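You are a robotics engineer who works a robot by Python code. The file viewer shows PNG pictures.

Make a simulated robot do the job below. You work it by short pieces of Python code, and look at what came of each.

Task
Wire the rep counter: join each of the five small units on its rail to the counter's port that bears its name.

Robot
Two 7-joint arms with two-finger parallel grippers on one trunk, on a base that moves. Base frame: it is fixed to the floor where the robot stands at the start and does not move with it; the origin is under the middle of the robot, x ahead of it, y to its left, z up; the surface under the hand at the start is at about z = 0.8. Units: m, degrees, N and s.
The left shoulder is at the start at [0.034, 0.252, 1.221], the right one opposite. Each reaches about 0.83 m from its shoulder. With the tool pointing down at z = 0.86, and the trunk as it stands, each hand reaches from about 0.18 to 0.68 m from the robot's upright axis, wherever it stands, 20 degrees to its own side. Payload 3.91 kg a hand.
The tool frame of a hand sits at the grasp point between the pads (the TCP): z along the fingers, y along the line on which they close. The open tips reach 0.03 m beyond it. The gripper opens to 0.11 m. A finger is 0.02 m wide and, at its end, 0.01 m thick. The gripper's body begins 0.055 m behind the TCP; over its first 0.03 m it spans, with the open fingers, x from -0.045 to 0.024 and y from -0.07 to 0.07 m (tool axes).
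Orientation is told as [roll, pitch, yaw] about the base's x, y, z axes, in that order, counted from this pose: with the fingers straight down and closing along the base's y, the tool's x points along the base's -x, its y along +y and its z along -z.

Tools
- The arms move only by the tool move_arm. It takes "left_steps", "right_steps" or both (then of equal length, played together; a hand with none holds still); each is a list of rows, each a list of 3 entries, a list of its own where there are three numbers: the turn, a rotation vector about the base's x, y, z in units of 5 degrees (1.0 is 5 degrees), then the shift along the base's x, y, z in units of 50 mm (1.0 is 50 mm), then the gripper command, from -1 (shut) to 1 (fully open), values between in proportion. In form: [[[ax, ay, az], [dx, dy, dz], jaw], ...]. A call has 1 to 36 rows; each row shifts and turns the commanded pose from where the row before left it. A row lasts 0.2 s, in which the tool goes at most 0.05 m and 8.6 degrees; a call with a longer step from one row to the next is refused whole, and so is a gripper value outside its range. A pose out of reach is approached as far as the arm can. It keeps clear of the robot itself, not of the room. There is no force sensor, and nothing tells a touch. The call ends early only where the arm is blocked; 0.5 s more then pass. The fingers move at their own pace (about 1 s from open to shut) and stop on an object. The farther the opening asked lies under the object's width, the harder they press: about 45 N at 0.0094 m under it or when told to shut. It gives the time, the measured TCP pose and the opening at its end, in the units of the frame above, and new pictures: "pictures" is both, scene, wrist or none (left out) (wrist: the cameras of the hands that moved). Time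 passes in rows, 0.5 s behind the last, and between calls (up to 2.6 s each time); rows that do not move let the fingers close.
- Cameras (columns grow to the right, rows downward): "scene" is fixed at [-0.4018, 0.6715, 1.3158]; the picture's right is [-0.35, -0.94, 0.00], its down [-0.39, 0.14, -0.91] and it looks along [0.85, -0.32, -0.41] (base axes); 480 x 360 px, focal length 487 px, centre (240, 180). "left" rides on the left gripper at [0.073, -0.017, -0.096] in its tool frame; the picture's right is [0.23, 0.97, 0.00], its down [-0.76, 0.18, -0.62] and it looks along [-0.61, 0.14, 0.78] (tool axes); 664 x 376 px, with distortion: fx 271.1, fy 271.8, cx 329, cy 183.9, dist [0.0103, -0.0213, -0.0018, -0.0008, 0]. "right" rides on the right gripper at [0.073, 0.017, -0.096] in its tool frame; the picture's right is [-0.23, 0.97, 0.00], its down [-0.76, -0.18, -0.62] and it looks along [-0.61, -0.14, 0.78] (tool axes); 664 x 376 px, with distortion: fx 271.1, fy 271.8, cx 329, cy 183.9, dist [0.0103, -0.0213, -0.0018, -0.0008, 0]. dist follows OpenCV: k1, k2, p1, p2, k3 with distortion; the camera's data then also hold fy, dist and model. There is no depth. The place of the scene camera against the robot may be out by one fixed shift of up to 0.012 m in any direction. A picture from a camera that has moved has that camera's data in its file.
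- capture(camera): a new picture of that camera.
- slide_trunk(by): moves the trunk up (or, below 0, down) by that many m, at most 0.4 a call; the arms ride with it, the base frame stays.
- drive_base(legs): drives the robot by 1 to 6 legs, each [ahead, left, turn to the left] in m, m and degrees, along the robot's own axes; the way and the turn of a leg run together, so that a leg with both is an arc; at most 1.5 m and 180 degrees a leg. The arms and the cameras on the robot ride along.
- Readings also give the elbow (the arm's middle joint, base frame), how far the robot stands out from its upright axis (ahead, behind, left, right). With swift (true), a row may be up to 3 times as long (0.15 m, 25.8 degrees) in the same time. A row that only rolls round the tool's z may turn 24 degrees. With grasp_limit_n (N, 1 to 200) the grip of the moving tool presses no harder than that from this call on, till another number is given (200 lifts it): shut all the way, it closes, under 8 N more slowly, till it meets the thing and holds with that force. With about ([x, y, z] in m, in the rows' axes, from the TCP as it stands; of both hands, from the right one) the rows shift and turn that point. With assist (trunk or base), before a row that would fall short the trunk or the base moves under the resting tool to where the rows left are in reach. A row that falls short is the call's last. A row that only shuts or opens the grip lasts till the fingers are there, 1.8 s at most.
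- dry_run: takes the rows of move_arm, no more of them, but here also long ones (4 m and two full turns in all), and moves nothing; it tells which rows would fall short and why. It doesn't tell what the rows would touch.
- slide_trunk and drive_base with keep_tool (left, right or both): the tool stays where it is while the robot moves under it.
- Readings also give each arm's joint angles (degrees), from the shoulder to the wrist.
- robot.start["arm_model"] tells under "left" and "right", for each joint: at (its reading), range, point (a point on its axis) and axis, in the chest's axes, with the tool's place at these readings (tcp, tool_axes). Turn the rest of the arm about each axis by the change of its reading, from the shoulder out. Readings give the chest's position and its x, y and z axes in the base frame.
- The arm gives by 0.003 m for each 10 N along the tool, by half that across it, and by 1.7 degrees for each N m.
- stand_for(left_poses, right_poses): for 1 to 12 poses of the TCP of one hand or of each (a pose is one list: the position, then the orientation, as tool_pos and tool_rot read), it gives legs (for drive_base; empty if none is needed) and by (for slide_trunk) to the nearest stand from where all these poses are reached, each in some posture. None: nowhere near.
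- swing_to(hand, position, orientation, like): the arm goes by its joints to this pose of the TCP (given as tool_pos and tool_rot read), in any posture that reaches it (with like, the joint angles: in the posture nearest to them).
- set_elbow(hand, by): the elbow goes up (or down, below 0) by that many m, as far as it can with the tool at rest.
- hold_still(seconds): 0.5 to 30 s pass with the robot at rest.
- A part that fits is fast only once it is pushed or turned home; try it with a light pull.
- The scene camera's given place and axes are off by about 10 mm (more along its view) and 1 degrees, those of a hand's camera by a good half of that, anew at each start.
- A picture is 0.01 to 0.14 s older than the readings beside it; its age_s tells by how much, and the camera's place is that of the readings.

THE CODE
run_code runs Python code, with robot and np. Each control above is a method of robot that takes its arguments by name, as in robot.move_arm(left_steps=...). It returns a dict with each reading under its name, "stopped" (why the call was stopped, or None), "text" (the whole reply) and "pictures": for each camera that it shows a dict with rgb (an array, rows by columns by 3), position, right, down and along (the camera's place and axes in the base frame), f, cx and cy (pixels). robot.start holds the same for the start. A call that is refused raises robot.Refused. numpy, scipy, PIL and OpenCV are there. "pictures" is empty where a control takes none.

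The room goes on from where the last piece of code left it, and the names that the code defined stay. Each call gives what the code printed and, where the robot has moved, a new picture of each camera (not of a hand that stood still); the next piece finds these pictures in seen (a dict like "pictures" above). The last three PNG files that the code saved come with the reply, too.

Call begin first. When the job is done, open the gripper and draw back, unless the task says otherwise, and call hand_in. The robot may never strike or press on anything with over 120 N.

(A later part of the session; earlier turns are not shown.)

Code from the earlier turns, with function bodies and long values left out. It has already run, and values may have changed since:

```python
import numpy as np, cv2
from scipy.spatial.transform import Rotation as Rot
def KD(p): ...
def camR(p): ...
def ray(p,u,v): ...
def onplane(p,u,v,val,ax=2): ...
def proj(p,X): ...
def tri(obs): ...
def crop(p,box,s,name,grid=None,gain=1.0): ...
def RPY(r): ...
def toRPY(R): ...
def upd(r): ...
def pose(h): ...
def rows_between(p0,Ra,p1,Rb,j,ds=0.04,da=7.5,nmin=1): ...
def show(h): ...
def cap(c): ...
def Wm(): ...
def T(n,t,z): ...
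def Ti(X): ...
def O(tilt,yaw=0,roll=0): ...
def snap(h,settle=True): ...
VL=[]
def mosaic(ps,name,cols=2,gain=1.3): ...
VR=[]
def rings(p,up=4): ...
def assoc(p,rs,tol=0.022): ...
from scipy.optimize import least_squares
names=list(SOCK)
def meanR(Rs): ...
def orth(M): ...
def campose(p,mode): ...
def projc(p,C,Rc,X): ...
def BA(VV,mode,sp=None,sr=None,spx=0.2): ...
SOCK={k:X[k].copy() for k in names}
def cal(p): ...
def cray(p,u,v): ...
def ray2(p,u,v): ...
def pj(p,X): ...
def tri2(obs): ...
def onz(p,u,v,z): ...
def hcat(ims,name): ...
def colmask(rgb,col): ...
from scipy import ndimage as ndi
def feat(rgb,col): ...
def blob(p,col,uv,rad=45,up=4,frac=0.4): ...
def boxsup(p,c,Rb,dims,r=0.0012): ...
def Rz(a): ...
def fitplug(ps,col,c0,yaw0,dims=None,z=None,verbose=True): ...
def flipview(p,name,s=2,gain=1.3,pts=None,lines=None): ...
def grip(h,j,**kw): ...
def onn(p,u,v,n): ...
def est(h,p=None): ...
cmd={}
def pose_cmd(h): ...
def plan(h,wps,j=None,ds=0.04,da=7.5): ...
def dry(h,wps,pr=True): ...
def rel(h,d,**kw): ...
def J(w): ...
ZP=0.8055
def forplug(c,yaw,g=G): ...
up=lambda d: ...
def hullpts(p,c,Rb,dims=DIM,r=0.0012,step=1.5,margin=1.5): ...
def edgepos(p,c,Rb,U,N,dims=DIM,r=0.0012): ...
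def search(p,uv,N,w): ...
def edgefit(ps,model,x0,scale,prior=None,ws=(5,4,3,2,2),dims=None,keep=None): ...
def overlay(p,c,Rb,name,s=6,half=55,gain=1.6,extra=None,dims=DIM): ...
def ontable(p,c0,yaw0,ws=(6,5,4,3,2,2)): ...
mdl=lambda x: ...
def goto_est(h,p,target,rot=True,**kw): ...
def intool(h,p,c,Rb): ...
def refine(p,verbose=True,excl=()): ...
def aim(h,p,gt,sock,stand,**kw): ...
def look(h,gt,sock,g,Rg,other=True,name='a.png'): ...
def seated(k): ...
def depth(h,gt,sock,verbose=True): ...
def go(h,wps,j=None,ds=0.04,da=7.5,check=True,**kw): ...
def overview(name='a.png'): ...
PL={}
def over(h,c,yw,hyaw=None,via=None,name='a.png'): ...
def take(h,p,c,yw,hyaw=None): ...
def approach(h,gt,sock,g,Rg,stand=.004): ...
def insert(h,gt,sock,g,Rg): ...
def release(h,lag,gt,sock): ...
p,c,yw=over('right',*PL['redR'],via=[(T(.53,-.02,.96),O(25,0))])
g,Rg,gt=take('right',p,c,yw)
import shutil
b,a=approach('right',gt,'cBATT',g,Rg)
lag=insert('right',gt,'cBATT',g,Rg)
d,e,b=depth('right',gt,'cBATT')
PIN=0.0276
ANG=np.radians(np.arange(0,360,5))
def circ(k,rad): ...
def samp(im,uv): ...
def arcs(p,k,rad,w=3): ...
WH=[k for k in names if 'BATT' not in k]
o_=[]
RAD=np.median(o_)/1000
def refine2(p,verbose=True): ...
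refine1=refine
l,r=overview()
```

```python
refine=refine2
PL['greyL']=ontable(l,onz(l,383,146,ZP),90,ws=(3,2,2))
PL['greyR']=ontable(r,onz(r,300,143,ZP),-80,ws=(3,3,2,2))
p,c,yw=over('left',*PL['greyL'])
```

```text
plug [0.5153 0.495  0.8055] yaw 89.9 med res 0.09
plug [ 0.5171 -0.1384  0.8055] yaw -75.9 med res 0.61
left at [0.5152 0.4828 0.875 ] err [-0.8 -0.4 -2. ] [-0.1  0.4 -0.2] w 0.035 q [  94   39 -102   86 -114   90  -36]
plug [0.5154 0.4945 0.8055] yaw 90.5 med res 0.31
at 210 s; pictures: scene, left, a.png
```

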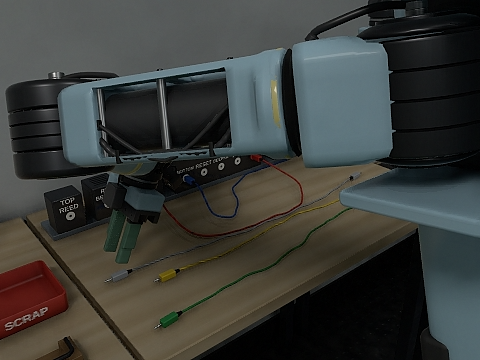

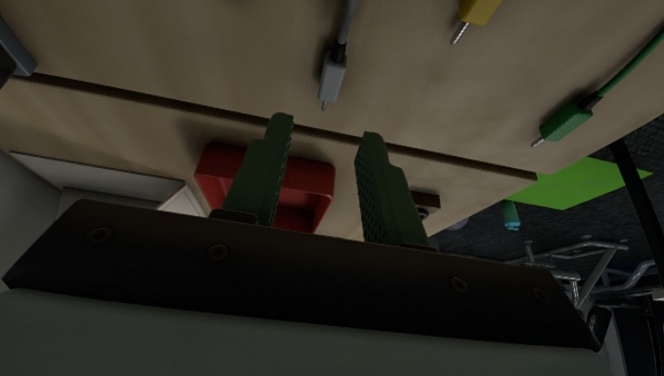

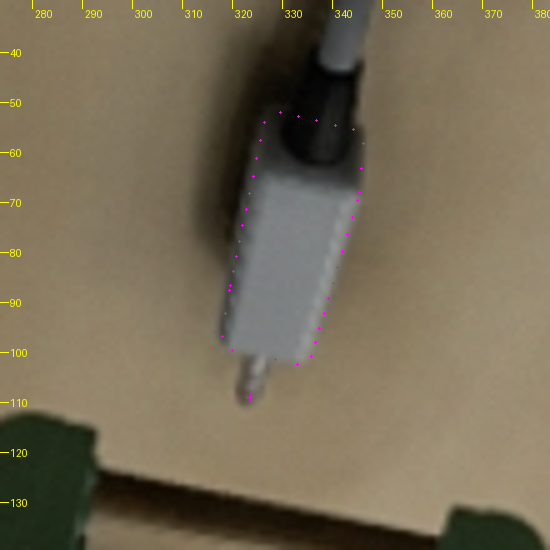

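```python
g,Rg,gt=take('left',p,c,yw,90)
shutil.copy('a.png','c.png')
go('left',[forplug(T(.55,.46,.865),55,g),forplug(T(.60,.43,.86),15,g),forplug(T(.648,.421,.849),0,g)],ds=0.025,da=6)
go('right',[(T(.52,.10,1.0),O(25,20)),(T(.57,.21,.95),O(33,35))],j=-1)
b,a=approach('left',gt,'uBEEP',g,Rg)
```

```text
left at [0.5159 0.483  0.8426] err [-0.5  0.9 -2.7] [-0.6  0.1 -0.1] w 0.035 q [  91   37 -102   82 -116   87  -36]
plug [0.5155 0.4937 0.8055] yaw 90.7 med res 0.33
left at [0.5153 0.4809 0.8316] err [-1.2  1.1 -3. ] [-0.5  0.2 -0.1] w 0.035 q [  90   36 -102   81 -116   86  -36]
plug [0.5149 0.4939 0.8055] yaw 89.6 med res 0.31
g [-0.0001  0.0006  0.0296]
left width 0.015 pos [0.5154 0.4807 0.832 ]
left width 0.0109 pos [0.5152 0.4811 0.8325]
left at [0.5166 0.4805 0.8807] err [ 0.   0.7 -3.9] [-0.4  0.  -0.1] w 0.0109 q [  96   39 -103   87 -113   90  -35]
left at [0.6346 0.4193 0.8726] err [-0.8 -0.7 -3.2] [-0.1  0.  -0.1] w 0.0109 q [  98   35 -107   75 -113   50 -126]
right at [0.5685 0.2096 0.9493] err [-1.5 -0.4 -0.7] [-0.1 -0.  -0. ] w 0.0 q [  95   12  -93   82 -122   57 -139]
   tip-socket [-31.08   1.22   1.8 ] cmd err [-0.71  0.18 -2.83] rings ['uTOP:72', 'uBEEP:24']
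tip-socket mm [-31.0798   1.2184   1.803 ] move [25.8798 -1.2184 -1.803 ]
left at [0.6619 0.4193 0.8715] err [ 0.6  0.5 -2.5] [-0.1  0.1 -0. ] w 0.0109 q [  98   31 -107   66 -108   48 -132]
   tip-socket [-4.62  0.58  0.27] cmd err [-0.12  0.78 -2.55] rings ['uTOP:72', 'uBEEP:26']
tip-socket mm [-4.619   0.5751  0.2676] move [ 1.419  -0.5751 -0.2676]
left at [0.6622 0.4184 0.8708] err [-0.5  0.2 -2.9] [-0.1  0.1 -0. ] w 0.0109 q [  97   30 -107   65 -108   48 -132]
left ['uTOP:72', 'uBEEP:20'] shift [-0.19 -0.44  0.05] med 0.07
tip-socket mm [-3.1052 -0.8025  0.2151] cmd err [-0.0382 -0.0245 -2.3509] axis [ 1.     -0.0007 -0.0012] w 0.0109
right ['uBEEP:64', 'cBOT:27', 'cRES:72', 'cBEEP:72', 'cTOP:72'] shift [ 0.13 -0.75 -0.17] med 0.05
at 225 s; pictures: scene, right, left, c.png, a.png
```

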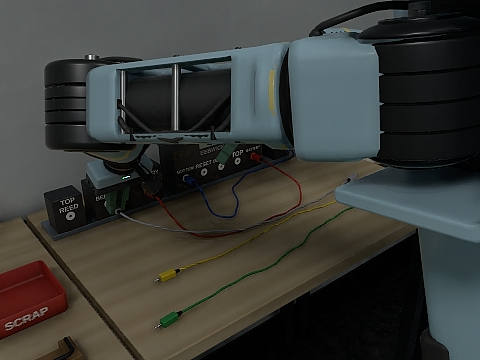

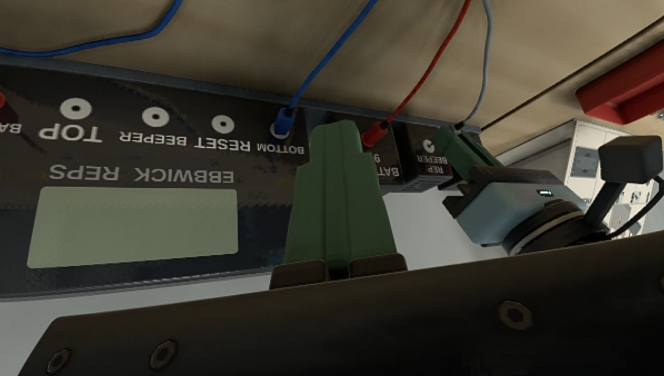

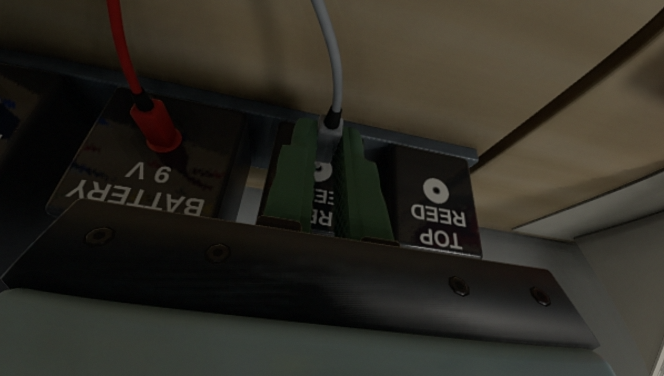

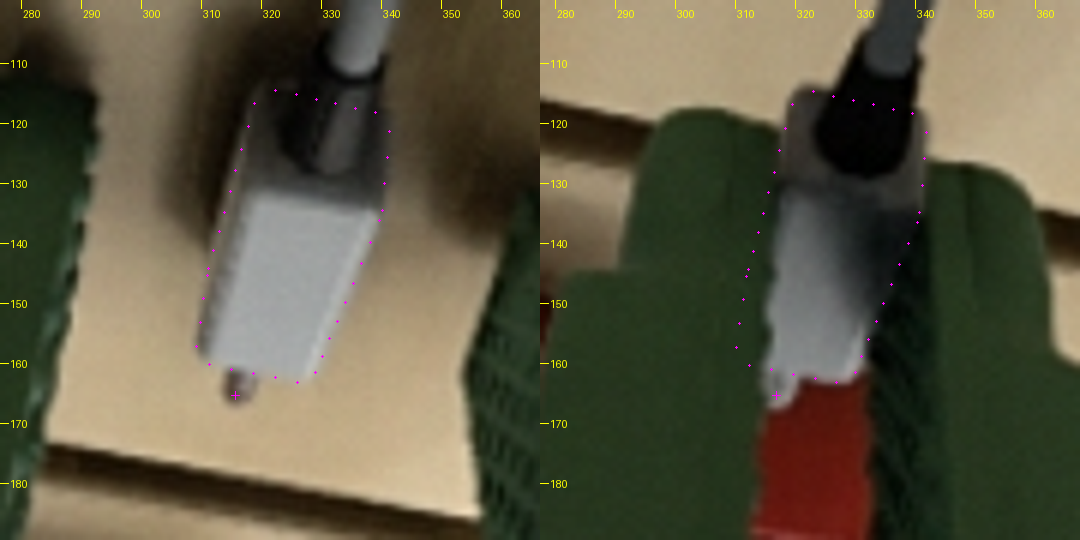

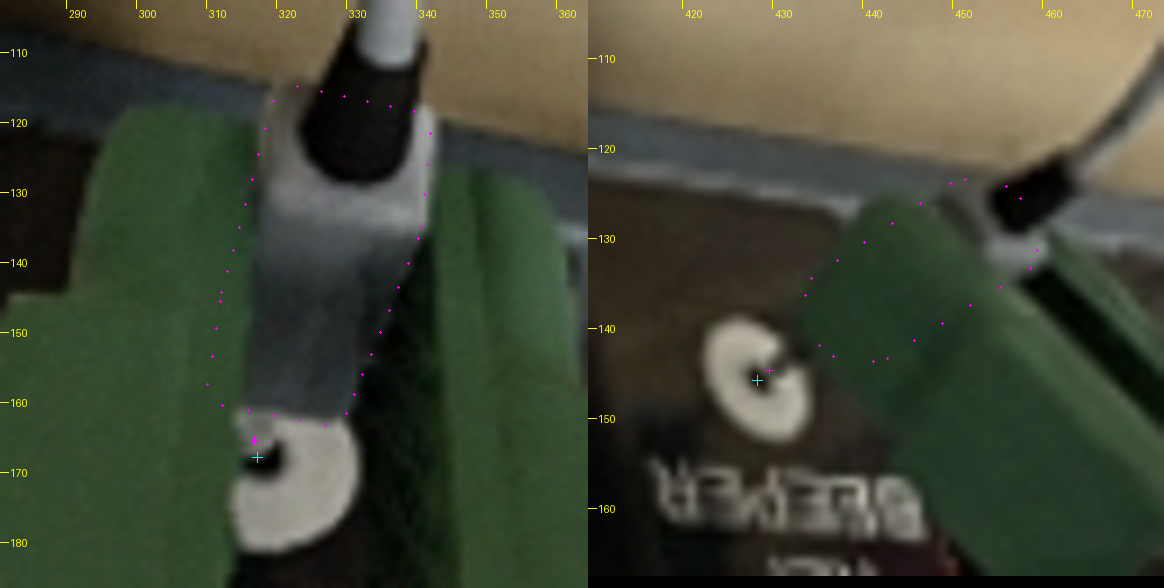

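```python
def finish(h,gt,sock,g,Rg):
    lag=insert(h,gt,sock,g,Rg); print('lag',lag)
    if not lag: return
    d,e,b=depth(h,gt,sock)
    if d[0]+1.66*d[2]>(PIN-.0136-.0012)*1000-2.2: release(h,lag,gt,sock)
    else: print('NOT DEEP ENOUGH')
    return lag
lag=finish('left',gt,'uBEEP',g,Rg)
```

```text
tip-socket [-3.08 -0.64  0.23] cmd err [-0.01  0.13 -2.34] rings ['uTOP:72', 'uBEEP:19']
left at [0.6634 0.419  0.8719] err [ 0.4  0.4 -1.7] [-0.1  0.1 -0. ] w 0.0109 q [  97   30 -107   65 -108   48 -132]
left at [0.6687 0.4197 0.8711] err [-2.4  1.1 -2.5] [-0.   0.3  0.1] w 0.0109 q [  97   29 -106   62 -106   48 -134]
   tip-socket [ 3.71  0.18 -0.28] cmd err [-1.5   0.46 -2.56] rings ['uTOP:72', 'uBEEP:12']
left at [0.6732 0.4194 0.8697] err [-3.9  0.8 -3.9] [0.1 0.5 0.2] w 0.0109 q [  97   28 -106   60 -105   48 -136]
   tip-socket [ 7.97  0.31 -0.47] cmd err [-3.16  0.51 -2.64] rings ['uTOP:72', 'uBEEP:10']
left at [0.6784 0.4192 0.8713] err [-3.8  0.6 -2.3] [0.1 0.5 0.1] w 0.0109 q [  96   27 -106   58 -104   48 -138]
   tip-socket [12.77  0.41 -0.46] cmd err [-3.5   0.76 -2.63] rings ['uTOP:72']
left at [0.6801 0.4199 0.8715] err [-4.1  1.3 -2.1] [-0.   0.6  0. ] w 0.0109 q [  96   27 -106   57 -104   49 -138]
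   tip-socket [13.63  0.44 -0.49] cmd err [-4.57  0.77 -2.56] rings ['uTOP:72', 'uBEEP:8']
left at [0.6802 0.4199 0.8716] err [-6.   1.3 -2. ] [0.1 0.7 0.1] w 0.0109 q [  96   27 -106   57 -104   49 -139]
   tip-socket [13.81  0.58 -0.64] cmd err [-6.31  0.89 -2.6 ] rings ['uTOP:72']
depth along view 12.751950638807976 expected 11.600000000000001
left ['uTOP:72', 'uBEEP:8'] shift [-0.48 -0.43 -0.08] med 0.05
tip-socket mm [13.6827  0.4854 -0.5827] cmd err [-6.4381  0.7985 -2.5455] axis [ 0.9999 -0.0001 -0.0132] w 0.0109
right ['uTOP:50', 'cBOT:23', 'cRES:72', 'cBEEP:72', 'cTOP:72'] shift [-0.36 -0.49  1.06] med 0.05
lag 0.006297192080040805
   tip-socket [13.82  0.58 -0.65] cmd err [-6.3   0.9  -2.61] rings ['uTOP:72']
left at [0.6799 0.4199 0.8712] err [ 0.8  1.3 -2.4] [-0.1  0.1 -0. ] w 0.0109 q [  96   28 -106   59 -105   48 -137]
   tip-socket [13.41  0.31 -0.28] cmd err [ 0.07  0.63 -2.69] rings ['uTOP:72', 'uBEEP:8']
left at [0.6801 0.4199 0.8716] err [-3.8  1.3 -2. ] [-0.1  0.7 -0.1] w 0.0109 q [  96   27 -106   57 -104   49 -138]
left at [0.68   0.4197 0.8713] err [-0.4  1.1 -2.3] [-0.   0.3  0.1] w 0.0109 q [  96   28 -106   58 -105   48 -137]
   tip-socket [13.42  0.3  -0.36] cmd err [-1.16  0.5  -2.69] rings ['uTOP:72']
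left width 0.0258 pos [0.6789 0.4183 0.8714]
left at [0.6701 0.4193 0.9211] err [-2.3  0.7 -2.5] [0.1 0.2 0.1] w 0.0258 q [ 102   32 -105   67 -105   53 -134]
at 240 s; pictures: scene, left, a.png, b.png
```

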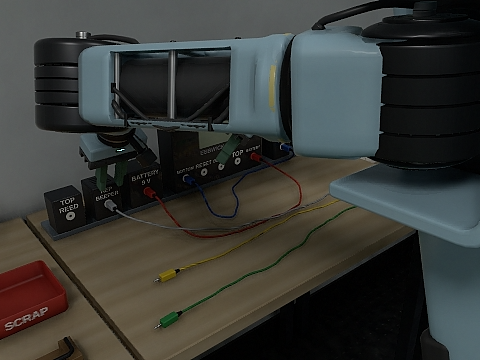

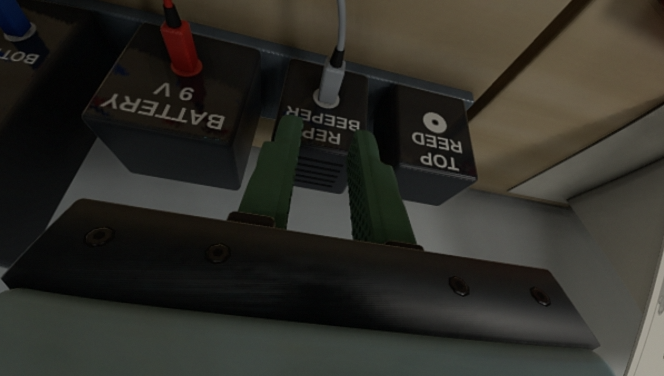

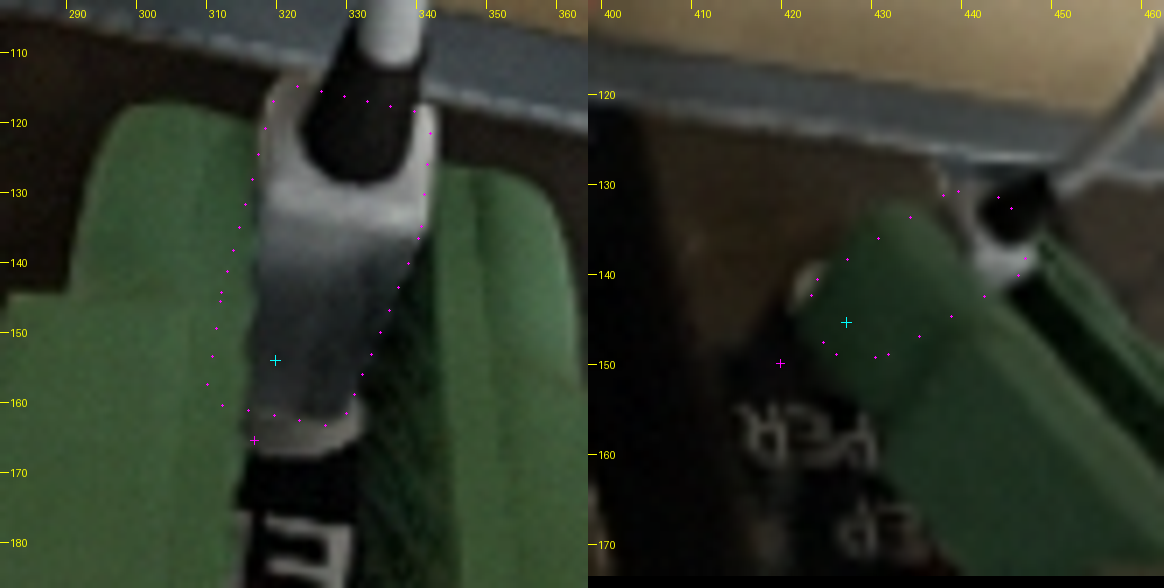

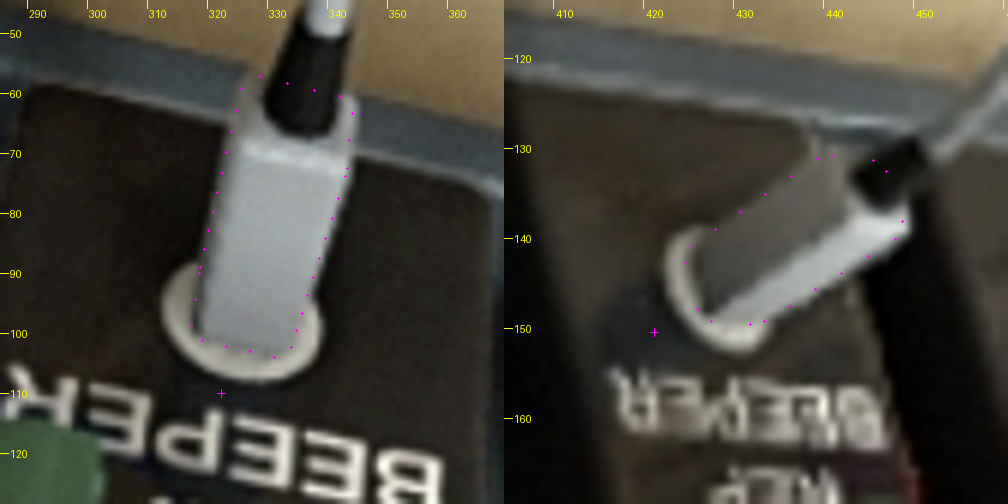

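```python
go('left',[(T(.56,.42,.96),O(25,0)),(T(.50,.44,1.0),O(25,0))])
go('right',[(T(.52,.05,1.0),O(20,0)),(T(.42,-.07,1.03),O(0,0))],j=J(.08))
r=refine(snap('right'))
```

```text
left at [0.4987 0.4387 0.9967] err [-1.3 -1.3 -3.3] [0.1 0.1 0.1] w 0.0258 q [ 113   57 -108  117 -116   67 -111]
right at [ 0.4177 -0.0695  1.0311] err [-2.3  0.5  1.1] [ 0.2 -0.  -0.4] w 0.0795 q [ 102   52  -84  115  -91   93 -119]
right ['cTOP:42', 'uBOT:31', 'uRES:72'] shift [ 0.55  0.16 -0.11] med 0.08
at 244 s; pictures: scene, right, left
```

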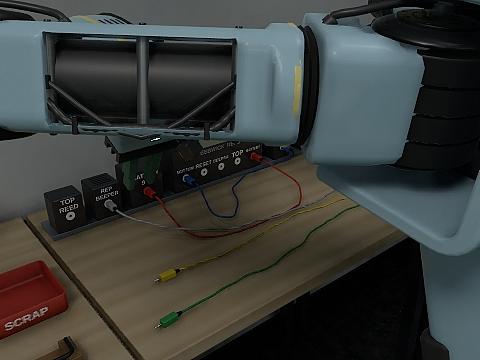

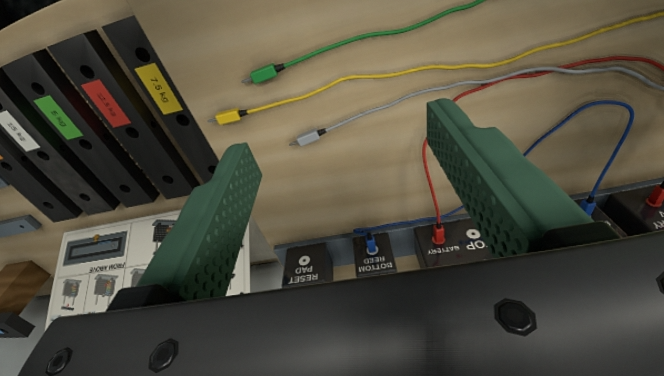

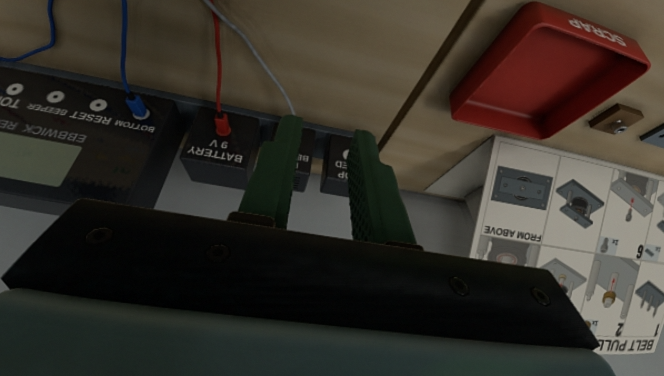

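```python
PL['greyR']=ontable(r,onz(r,307.5,138,ZP),-80,ws=(3,3,2,2))
p,c,yw=over('right',*PL['greyR'])
```

```text
plug [ 0.5129 -0.1194  0.8055] yaw -79.7 med res 0.06
right at [ 0.508  -0.1065  0.8761] err [-2.   1.4 -0.9] [-0.   0.1  0.1] w 0.0358 q [  89   35  -94   88 -122   93  -45]
plug [ 0.5134 -0.12    0.8055] yaw -79.2 med res 0.34
at 248 s; pictures: scene, right, a.png
```

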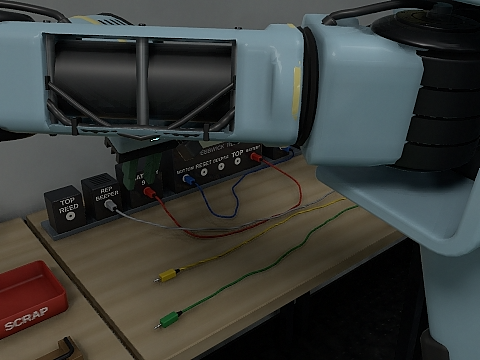

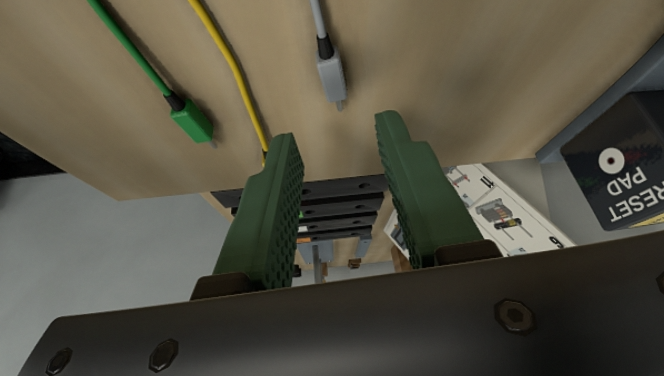

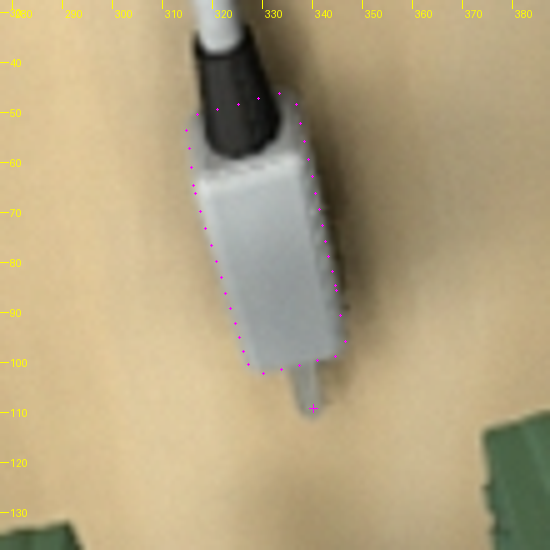

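```python
g,Rg,gt=take('right',p,c,yw,-79.5)
shutil.copy('a.png','c.png')
go('right',[forplug(T(.54,-.07,.895),-50,g),forplug(T(.58,.03,.90),-20,g),forplug(T(.62,.125,.89),0,g),forplug(T(.648,.13,.849),0,g)],ds=0.025,da=6)
go('left',[(T(.57,.35,.95),O(33,-33))],j=-1)
b,a=approach('right',gt,'cBEEP',g,Rg)
```

```text
right at [ 0.5095 -0.1078  0.8433] err [-3.2  1.6 -1.8] [-0.   0.1  0.1] w 0.0358 q [  87   34  -95   84 -124   90  -46]
plug [ 0.5132 -0.1199  0.8055] yaw -78.5 med res 0.3
right at [ 0.5114 -0.1094  0.832 ] err [-2.1  0.8 -1.3] [-0.   0.1  0.1] w 0.0358 q [  86   33  -96   82 -124   88  -46]
plug [ 0.5133 -0.12    0.8055] yaw -78.6 med res 0.23
g [0.001  0.0004 0.0279]
right width 0.0142 pos [ 0.5114 -0.1095  0.8319]
right width 0.0104 pos [ 0.5114 -0.1095  0.8319]
right at [ 0.5107 -0.1076  0.8804] err [-2.8  2.5 -2.9] [0.1 0.1 0.1] w 0.0104 q [  90   35  -94   88 -122   93  -46]
right at [0.6355 0.131  0.8743] err [-1.7  2.  -0.4] [ 0.1 -0.1 -0. ] w 0.0104 q [  92    5  -97   55 -120   60 -121]
left at [0.569  0.3489 0.9462] err [-1.  -1.1 -3.8] [ 0.3  0.  -0.2] w 0.0 q [ 106   44 -109  100 -113   42 -144]
   tip-socket [-31.99   0.3    2.79] cmd err [-1.66 -0.18 -2.12] rings ['cBOT:27', 'cRES:72', 'cBEEP:32', 'cTOP:24', 'uBOT:30']
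tip-socket mm [-31.9861   0.3016   2.786 ] move [26.7861 -0.3016 -2.786 ]
right at [0.6636 0.1288 0.8699] err [-0.4  0.1 -2. ] [ 0.3 -0.2  0.2] w 0.0104 q [  91   -1  -96   42 -116   57 -130]
   tip-socket [-5.1  -0.38  0.52] cmd err [-1.54 -0.54 -1.57] rings ['cBOT:26', 'cRES:72', 'cBEEP:18', 'cTOP:55', 'uBOT:21']
tip-socket mm [-5.1009 -0.3823  0.5168] move [ 1.9009  0.3823 -0.5168]
right at [0.6642 0.1288 0.8694] err [-1.6 -0.3 -2. ] [ 0.2 -0.   0. ] w 0.0104 q [  91   -1  -96   40 -116   57 -130]
right ['cBOT:26', 'cRES:72', 'cBEEP:15', 'cTOP:61', 'uBOT:19'] shift [ 0.21 -0.44  0.09] med 0.07
tip-socket mm [-3.2992  0.2175 -0.5002] cmd err [-1.6452 -0.3315 -2.0824] axis [1.     0.0016 0.002 ] w 0.0104
left ['uTOP:72', 'uBEEP:55', 'cBOT:23', 'cRES:72', 'cBEEP:55', 'uBOT:28', 'uRES:72'] shift [0.46 0.05 0.13] med 0.1
at 262 s; pictures: scene, right, left, c.png, a.png
```

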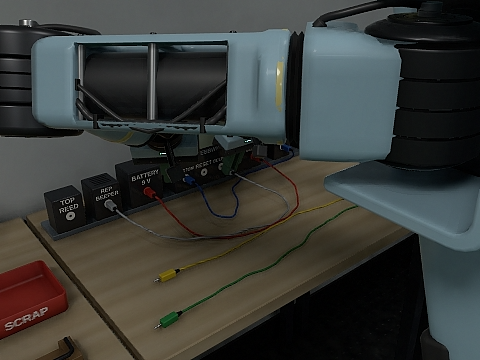

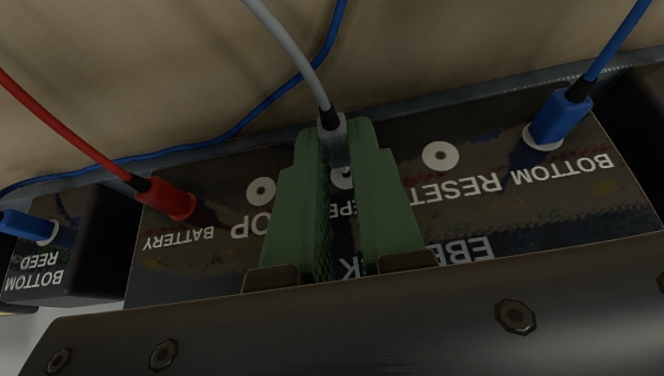

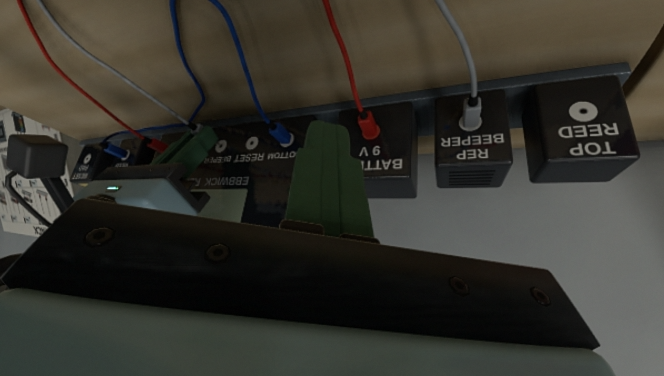

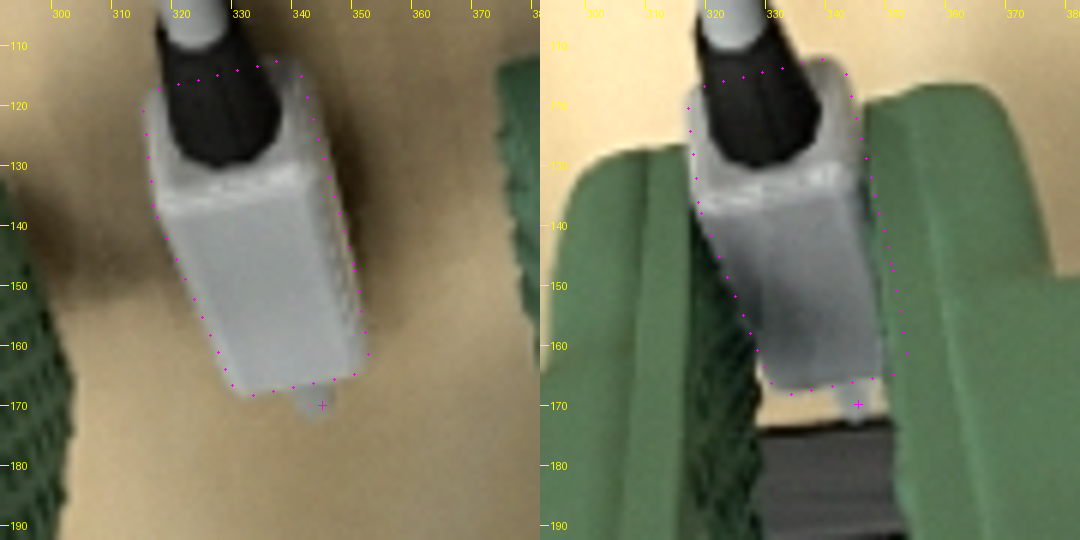

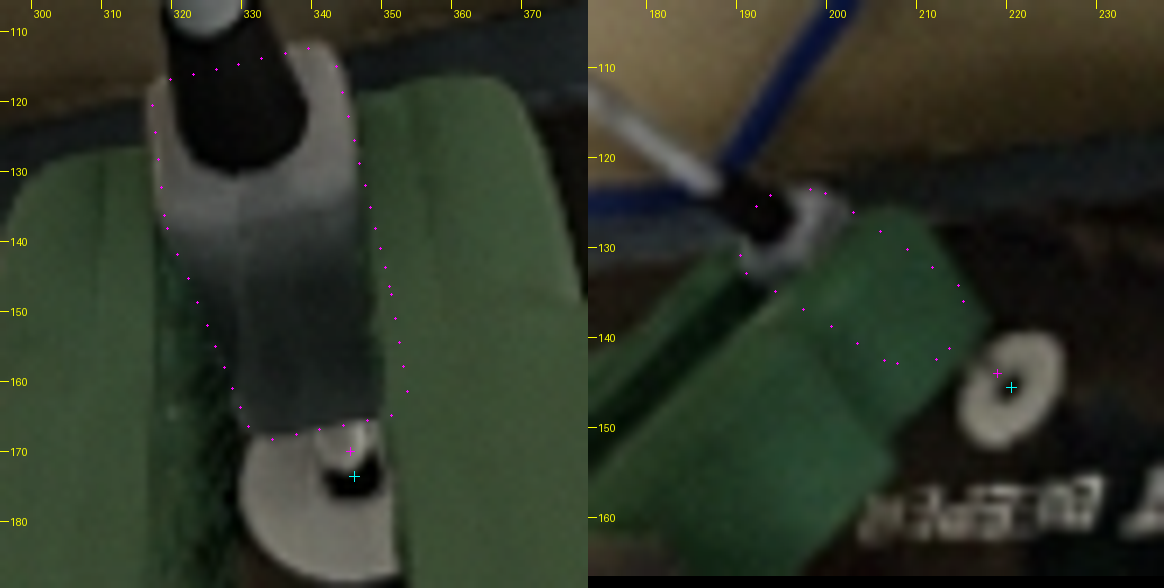

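```python
lag=finish('right',gt,'cBEEP',g,Rg)
```

```text
tip-socket [-3.28  0.12 -0.47] cmd err [-1.62 -0.42 -2.05] rings ['cBOT:27', 'cRES:72', 'cBEEP:8', 'cTOP:60', 'uBOT:16']
right at [0.6642 0.1287 0.8695] err [-2.  -0.3 -2.2] [ 0.2 -0.1 -0.1] w 0.0104 q [  91   -1  -96   40 -116   57 -130]
right at [0.6708 0.128  0.8706] err [-3.6 -1.  -1.1] [0.2 0.2 0. ] w 0.0104 q [  91   -4  -95   35 -114   56 -134]
   tip-socket [3.85 0.48 0.43] cmd err [-2.99 -0.03 -1.31] rings ['cBOT:26', 'cRES:72', 'cBEEP:11', 'cTOP:72', 'uBOT:29']
right at [0.6759 0.1296 0.8713] err [-4.5  0.6 -0.4] [ 0.3  0.5 -0. ] w 0.0104 q [  90   -6  -94   30 -113   56 -137]
   tip-socket [7.32 0.48 0.44] cmd err [-5.31  0.07 -1.01] rings ['cBOT:24', 'cRES:72', 'cBEEP:11', 'cTOP:72', 'uBOT:29']
right at [0.6792 0.1301 0.8698] err [-7.   1.1 -1.9] [ 0.   0.6 -0.1] w 0.0104 q [  90   -9  -93   23 -112   55 -142]
   tip-socket [12.06  0.47  0.36] cmd err [-6.29  0.12 -1.01] rings ['cBOT:26', 'cRES:72', 'cTOP:72', 'uBOT:25']
right at [0.6793 0.1302 0.8699] err [-8.8  1.1 -1.8] [ 0.1  0.9 -0.1] w 0.0104 q [  90  -10  -92   20 -111   55 -144]
   tip-socket [12.07  0.46  0.33] cmd err [-8.14  0.2  -0.82] rings ['cBOT:25', 'cRES:72', 'cBEEP:9', 'cTOP:72', 'uBOT:28']
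depth along view 12.611693302124888 expected 11.600000000000001
right ['cBOT:26', 'cRES:72', 'cTOP:72', 'uBOT:28'] shift [ 0.27 -0.56  0.97] med 0.08
tip-socket mm [12.0716  0.4671  0.3189] cmd err [-8.1316  0.2112 -0.8302] axis [ 0.9998 -0.0023 -0.0172] w 0.0104
left ['uTOP:72', 'uBEEP:55', 'cBOT:25', 'cRES:72', 'uBOT:23', 'uRES:25'] shift [ 0.26 -0.19  0.12] med 0.08
lag 0.006514608416787898
   tip-socket [12.07  0.46  0.32] cmd err [-8.13  0.2  -0.82] rings ['cBOT:25', 'cRES:72', 'cBEEP:10', 'cTOP:72', 'uBOT:27']
right at [0.6789 0.1301 0.8694] err [-2.   1.1 -2.3] [ 0.2 -0.1  0.1] w 0.0104 q [  90   -6  -94   29 -113   55 -138]
   tip-socket [12.05  0.47  0.44] cmd err [-1.33  0.02 -1.43] rings ['cBOT:25', 'cRES:72', 'cBEEP:10', 'cTOP:72', 'uBOT:26']
right at [0.6792 0.1301 0.8696] err [-6.5  1.1 -2.1] [0.1 0.4 0.1] w 0.0104 q [  90   -8  -93   24 -112   55 -141]
right at [0.6791 0.13   0.8695] err [-3.1  1.  -2.2] [0.4 0.1 0.1] w 0.0104 q [  90   -7  -94   28 -113   55 -139]
   tip-socket [12.06  0.45  0.42] cmd err [-2.54 -0.07 -1.33] rings ['cBOT:26', 'cRES:72', 'cTOP:72', 'uBOT:26']
right width 0.0257 pos [0.6813 0.128  0.8717]
right at [0.6725 0.1296 0.9201] err [-1.7  0.6 -1.6] [0.3 0.1 0.1] w 0.0257 q [  96    0  -94   44 -114   62 -131]
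at 276 s; pictures: scene, right, a.png, b.png
```

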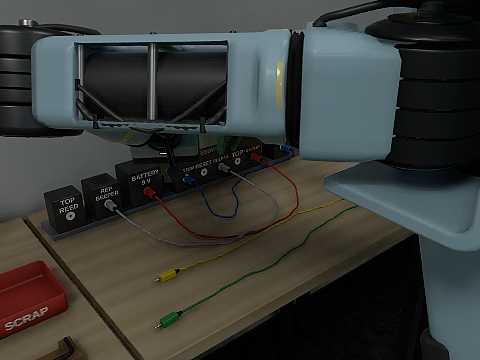

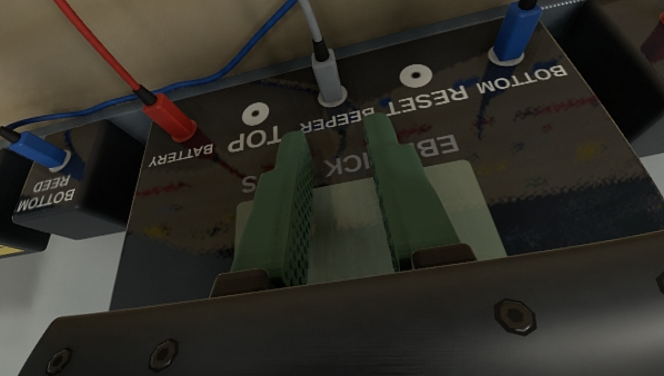

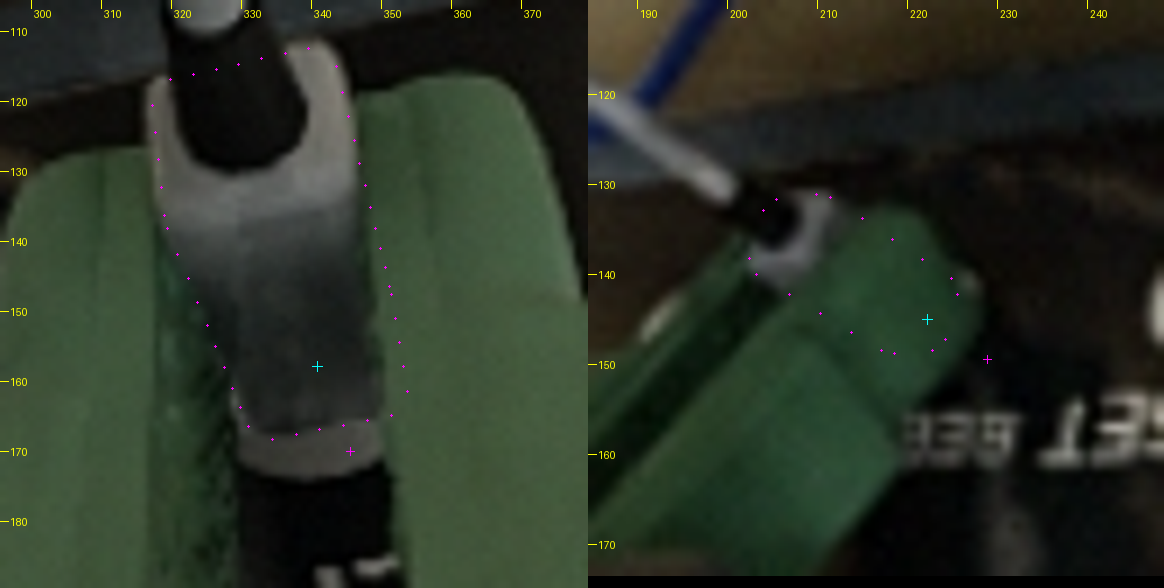

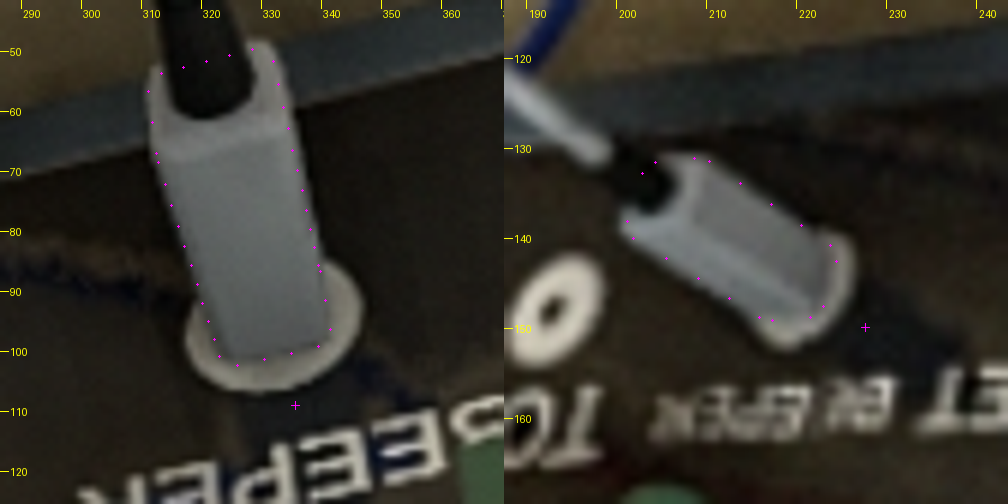

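```python
go('right',[(T(.56,.05,.98),O(20,0)),(T(.42,-.07,1.08),O(-5,0))],j=J(.08))
go('left',[(T(.50,.38,1.0),O(20,0)),(T(.42,.38,1.08),O(-5,0))],j=J(.08))
l=refine(snap('left'),False); r=refine(snap('right',False),False)
mosaic([l,r],'b.png')
PL['yellowL']=ontable(l,*PL['yellowL'],ws=(4,3,2,2))
p,c,yw=over('left',*PL['yellowL'])
```

```text
right at [ 0.4203 -0.0685  1.0783] err [ 0.3  1.5 -1.7] [ 0.3 -0.4  0.3] w 0.0798 q [ 111   50  -88  111  -81   97 -121]
left at [0.4192 0.3804 1.076 ] err [-0.8  0.4 -4. ] [ 0.1  0.1 -0.2] w 0.0798 q [ 121   48 -100  113  -76   89 -114]
plug [0.4638 0.428  0.8055] yaw 90.7 med res 0.16
left at [0.4649 0.4165 0.8735] err [ 0.3  0.3 -3.5] [-0.1  0.1  0. ] w 0.0345 q [ 105   32 -118   97 -104   85  -18]
plug [0.4623 0.4282 0.8055] yaw 89.9 med res 0.14
at 286 s; pictures: scene, right, left, b.png, a.png
```

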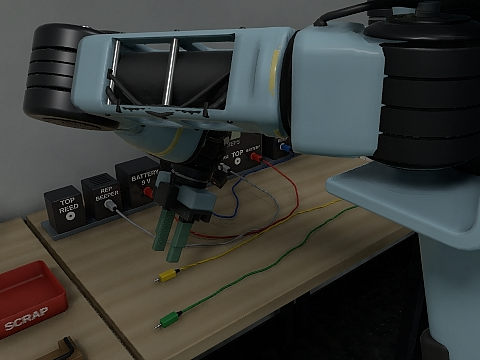

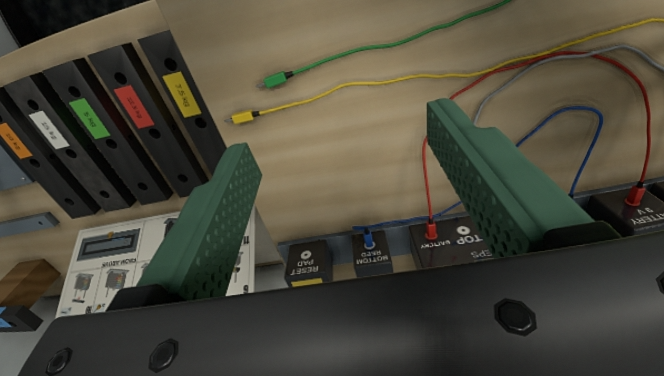

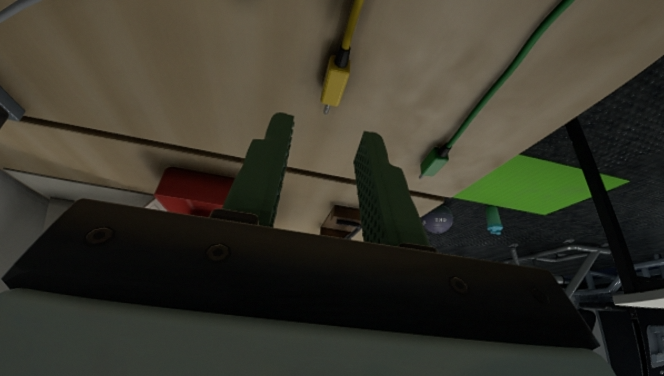

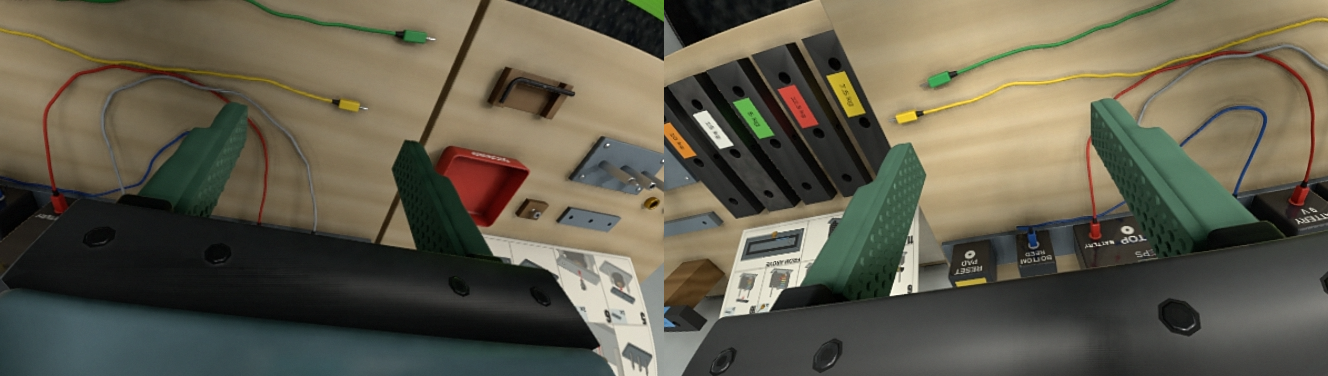

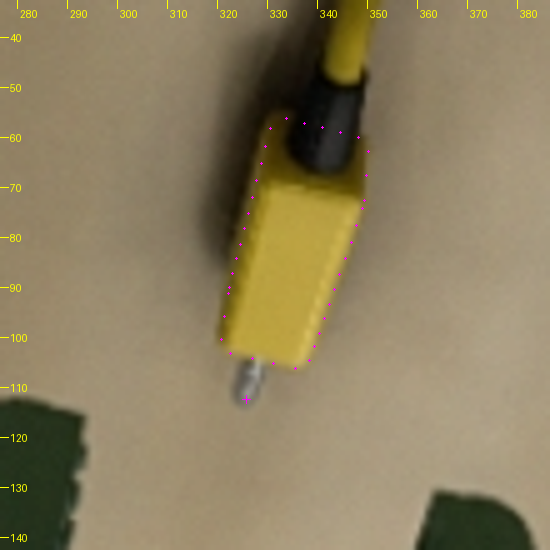

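```python
g,Rg,gt=take('left',p,c,yw,90)
shutil.copy('a.png','c.png')
go('left',[forplug(T(.51,.39,.89),55,g),forplug(T(.57,.30,.90),20,g),forplug(T(.62,.19,.89),0,g),forplug(T(.648,.181,.852),0,g)],ds=0.025,da=6)
go('right',[(T(.52,-.05,1.0),O(25,20)),(T(.56,-.03,.95),O(33,33))],j=-1)
b,a=approach('left',gt,'cRES',g,Rg)
```

```text
left at [0.4618 0.4144 0.842 ] err [-1.1 -1.4 -4.8] [-0.5 -0.  -0. ] w 0.0345 q [ 101   31 -119   94 -107   82  -18]
plug [0.4619 0.4275 0.8055] yaw 89.8 med res 0.14
left at [0.4635 0.4167 0.833 ] err [-0.1  1.  -3.3] [-0.4 -0.1 -0.2] w 0.0345 q [ 100   30 -119   93 -108   82  -19]
plug [0.4623 0.4292 0.8055] yaw 90.1 med res 0.15
g [-0.      0.0009  0.0301]
left width 0.0144 pos [0.4632 0.4166 0.8329]
left width 0.0108 pos [0.4631 0.4165 0.8329]
left at [0.4623 0.4161 0.8815] err [-1.3  0.5 -4.8] [-0.4  0.1 -0.2] w 0.0108 q [ 105   32 -117   98 -104   86  -19]
left at [0.6334 0.1775 0.8752] err [-1.8 -2.5 -4.1] [ 0.   0.1 -0.1] w 0.0108 q [  99    0 -114   53 -106   54 -113]
right at [ 0.5575 -0.0298  0.9478] err [-2.5  0.2 -2.2] [0.3 0.1 0.1] w 0.0001 q [  94   47  -92   99 -113   49 -156]
   tip-socket [-31.3   -1.33   4.62] cmd err [-0.88 -2.54 -3.17] rings ['uBEEP:45', 'cRES:30', 'cBEEP:52', 'cTOP:72']
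tip-socket mm [-31.3046  -1.333    4.6187] move [26.1046  1.333  -4.6187]
left at [0.6608 0.1809 0.8705] err [-0.6 -0.4 -4.1] [-0.1  0.  -0.1] w 0.0108 q [  96   -4 -111   39 -103   53 -124]
   tip-socket [-4.47  1.86 -0.55] cmd err [-0.13 -0.67 -3.69] rings ['uBEEP:44', 'cBOT:13', 'cRES:24', 'cBEEP:49', 'cTOP:72']
tip-socket mm [-4.4705  1.8638 -0.5489] move [ 1.2705 -1.8638  0.5489]
left at [0.6621 0.1791 0.8721] err [-0.6 -0.4 -3.1] [-0.1  0.  -0.1] w 0.0108 q [  96   -5 -111   38 -102   53 -124]
left ['uBEEP:44', 'cBOT:13', 'cRES:25', 'cBEEP:49', 'cTOP:72'] shift [ 0.17 -0.18 -0.5 ] med 0.07
tip-socket mm [-3.4793 -0.0834  0.4447] cmd err [-0.4347 -0.7729 -3.28  ] axis [ 1.     -0.0012 -0.0001] w 0.0108
right ['uTOP:72', 'uBEEP:52', 'cRES:60', 'cBEEP:53', 'cTOP:27', 'uBOT:30', 'uRES:72'] shift [-0.46  0.12  0.11] med 0.09
at 300 s; pictures: scene, right, left, c.png, a.png
```

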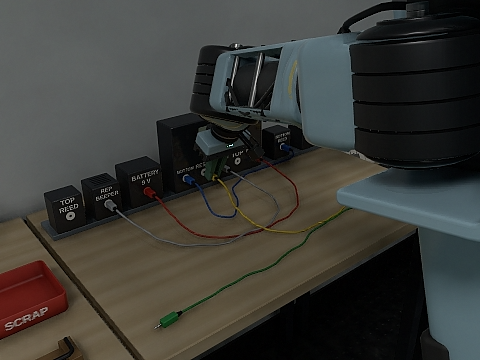

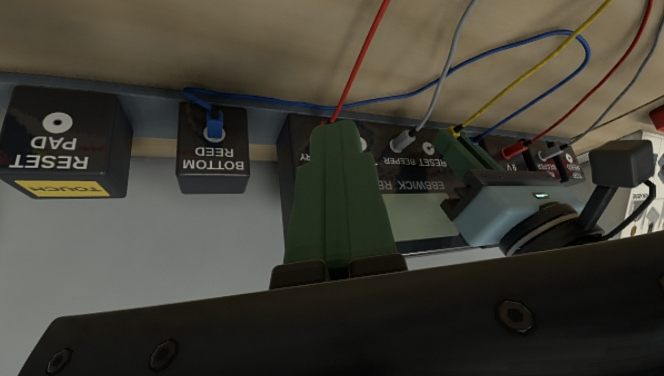

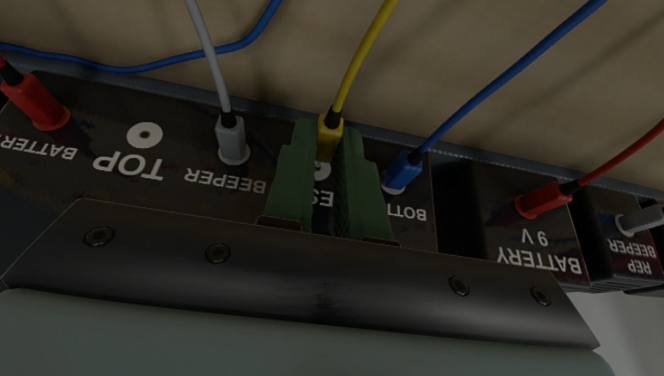

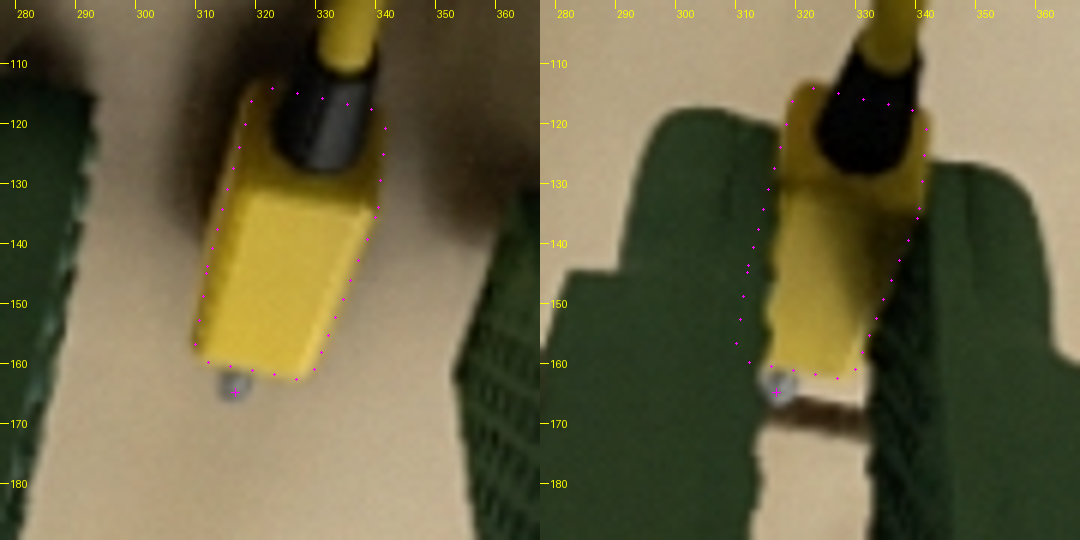

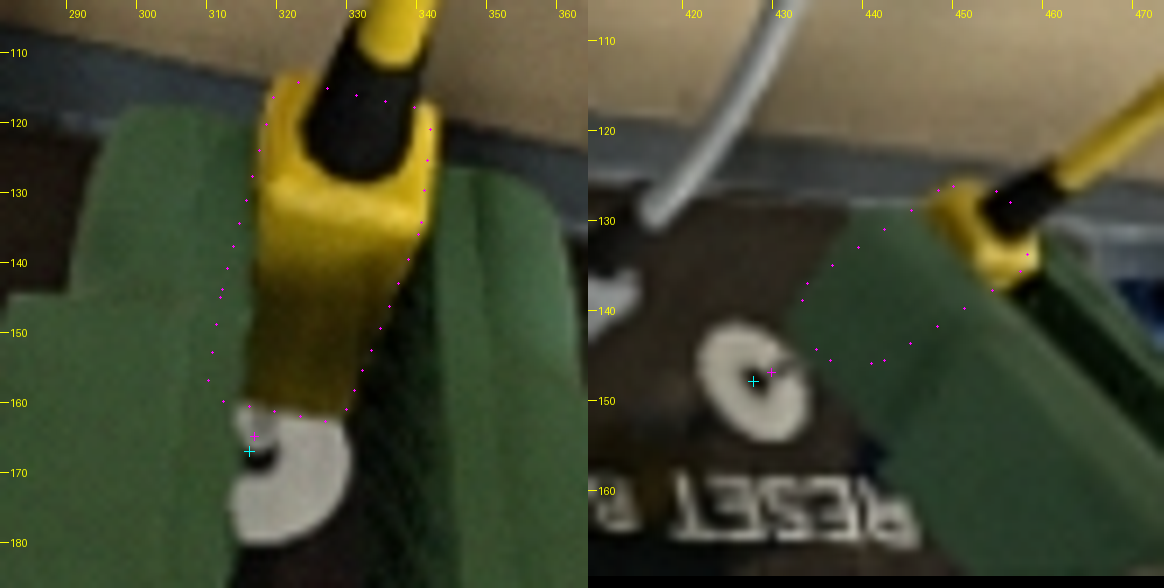

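```python
if dry('left',[(cmd['left'][0]+T(.02,0,0),None)]):
    lag=finish('left',gt,'cRES',g,Rg)
```

```text
1 every row is in reach
   tip-socket [-3.5  -0.21  0.43] cmd err [-0.44 -0.91 -3.26] rings ['uBEEP:39', 'cBOT:13', 'cRES:20', 'cBEEP:48', 'cTOP:72']
left at [0.6617 0.1787 0.872 ] err [-1.2 -0.9 -2.9] [0.1 0.1 0.1] w 0.0108 q [  96   -5 -111   38 -102   53 -124]
left at [0.6694 0.1782 0.8713] err [-2.1 -1.4 -3.6] [0.1 0.3 0.1] w 0.0108 q [  95   -8 -110   32 -101   53 -129]
   tip-socket [ 4.07  0.04 -0.4 ] cmd err [-1.54 -0.93 -3.67] rings ['uBEEP:48', 'cBOT:22', 'cRES:13', 'cBEEP:46', 'cTOP:72']
left at [0.6749 0.1793 0.8718] err [-2.5 -0.3 -3.1] [ 0.1  0.7 -0.1] w 0.0108 q [  94  -10 -109   27  -99   53 -133]
   tip-socket [ 7.96  0.1  -0.36] cmd err [-3.53 -0.79 -3.44] rings ['uBEEP:49', 'cBOT:20', 'cRES:11', 'cBEEP:44', 'cTOP:72']
left at [0.6781 0.1795 0.8712] err [-4.4 -0.1 -3.7] [0.1 0.6 0.1] w 0.0108 q [  92  -13 -108   19  -98   53 -138]
   tip-socket [12.55  0.09 -0.42] cmd err [-4.08 -0.87 -3.5 ] rings ['uBEEP:47', 'cBOT:18', 'cRES:9', 'cBEEP:42', 'cTOP:72']
left at [0.6793 0.1796 0.8712] err [-5.2 -0.  -3.7] [0.1 0.6 0.1] w 0.0108 q [  90  -18 -104    8  -97   53 -145]
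   tip-socket [13.41  0.12 -0.44] cmd err [-5.16 -0.79 -3.44] rings ['uBEEP:43', 'cBOT:17', 'cRES:11', 'cBEEP:44', 'cTOP:72']
1 left hand would fall short: row 1 (row 1: the arm is stretched; short by 0.003 m and 0.0 degrees; the last pose is in reach with the trunk moved by -0.1 m; with assist the robot looks for a place from which the rows are in reach)
Traceback (most recent call last):
  File "code52", line 3, in finish
    lag=insert(h,gt,sock,g,Rg); print('lag',lag)
  File "code45", line 12, in insert
    rel(h,(step,0,0),ds=0.0013)
    ~~~^^^^^^^^^^^^^^^^^^^^^^^^
  File "code20", line 34, in rel
    def rel(h,d,**kw): return go(h,[(cmd[h][0]+T(*d),None)],**kw)
                              ~~^^^^^^^^^^^^^^^^^^^^^^^^^^^^^^^^^
  File "code39", line 4, in go
    if check and not dry(h,wps,False): raise RuntimeError('not in reach')
                                       ^^^^^^^^^^^^^^^^^^^^^^^^^^^^^^^^^^
RuntimeError: not in reach
at 308 s; pictures: scene, left
```

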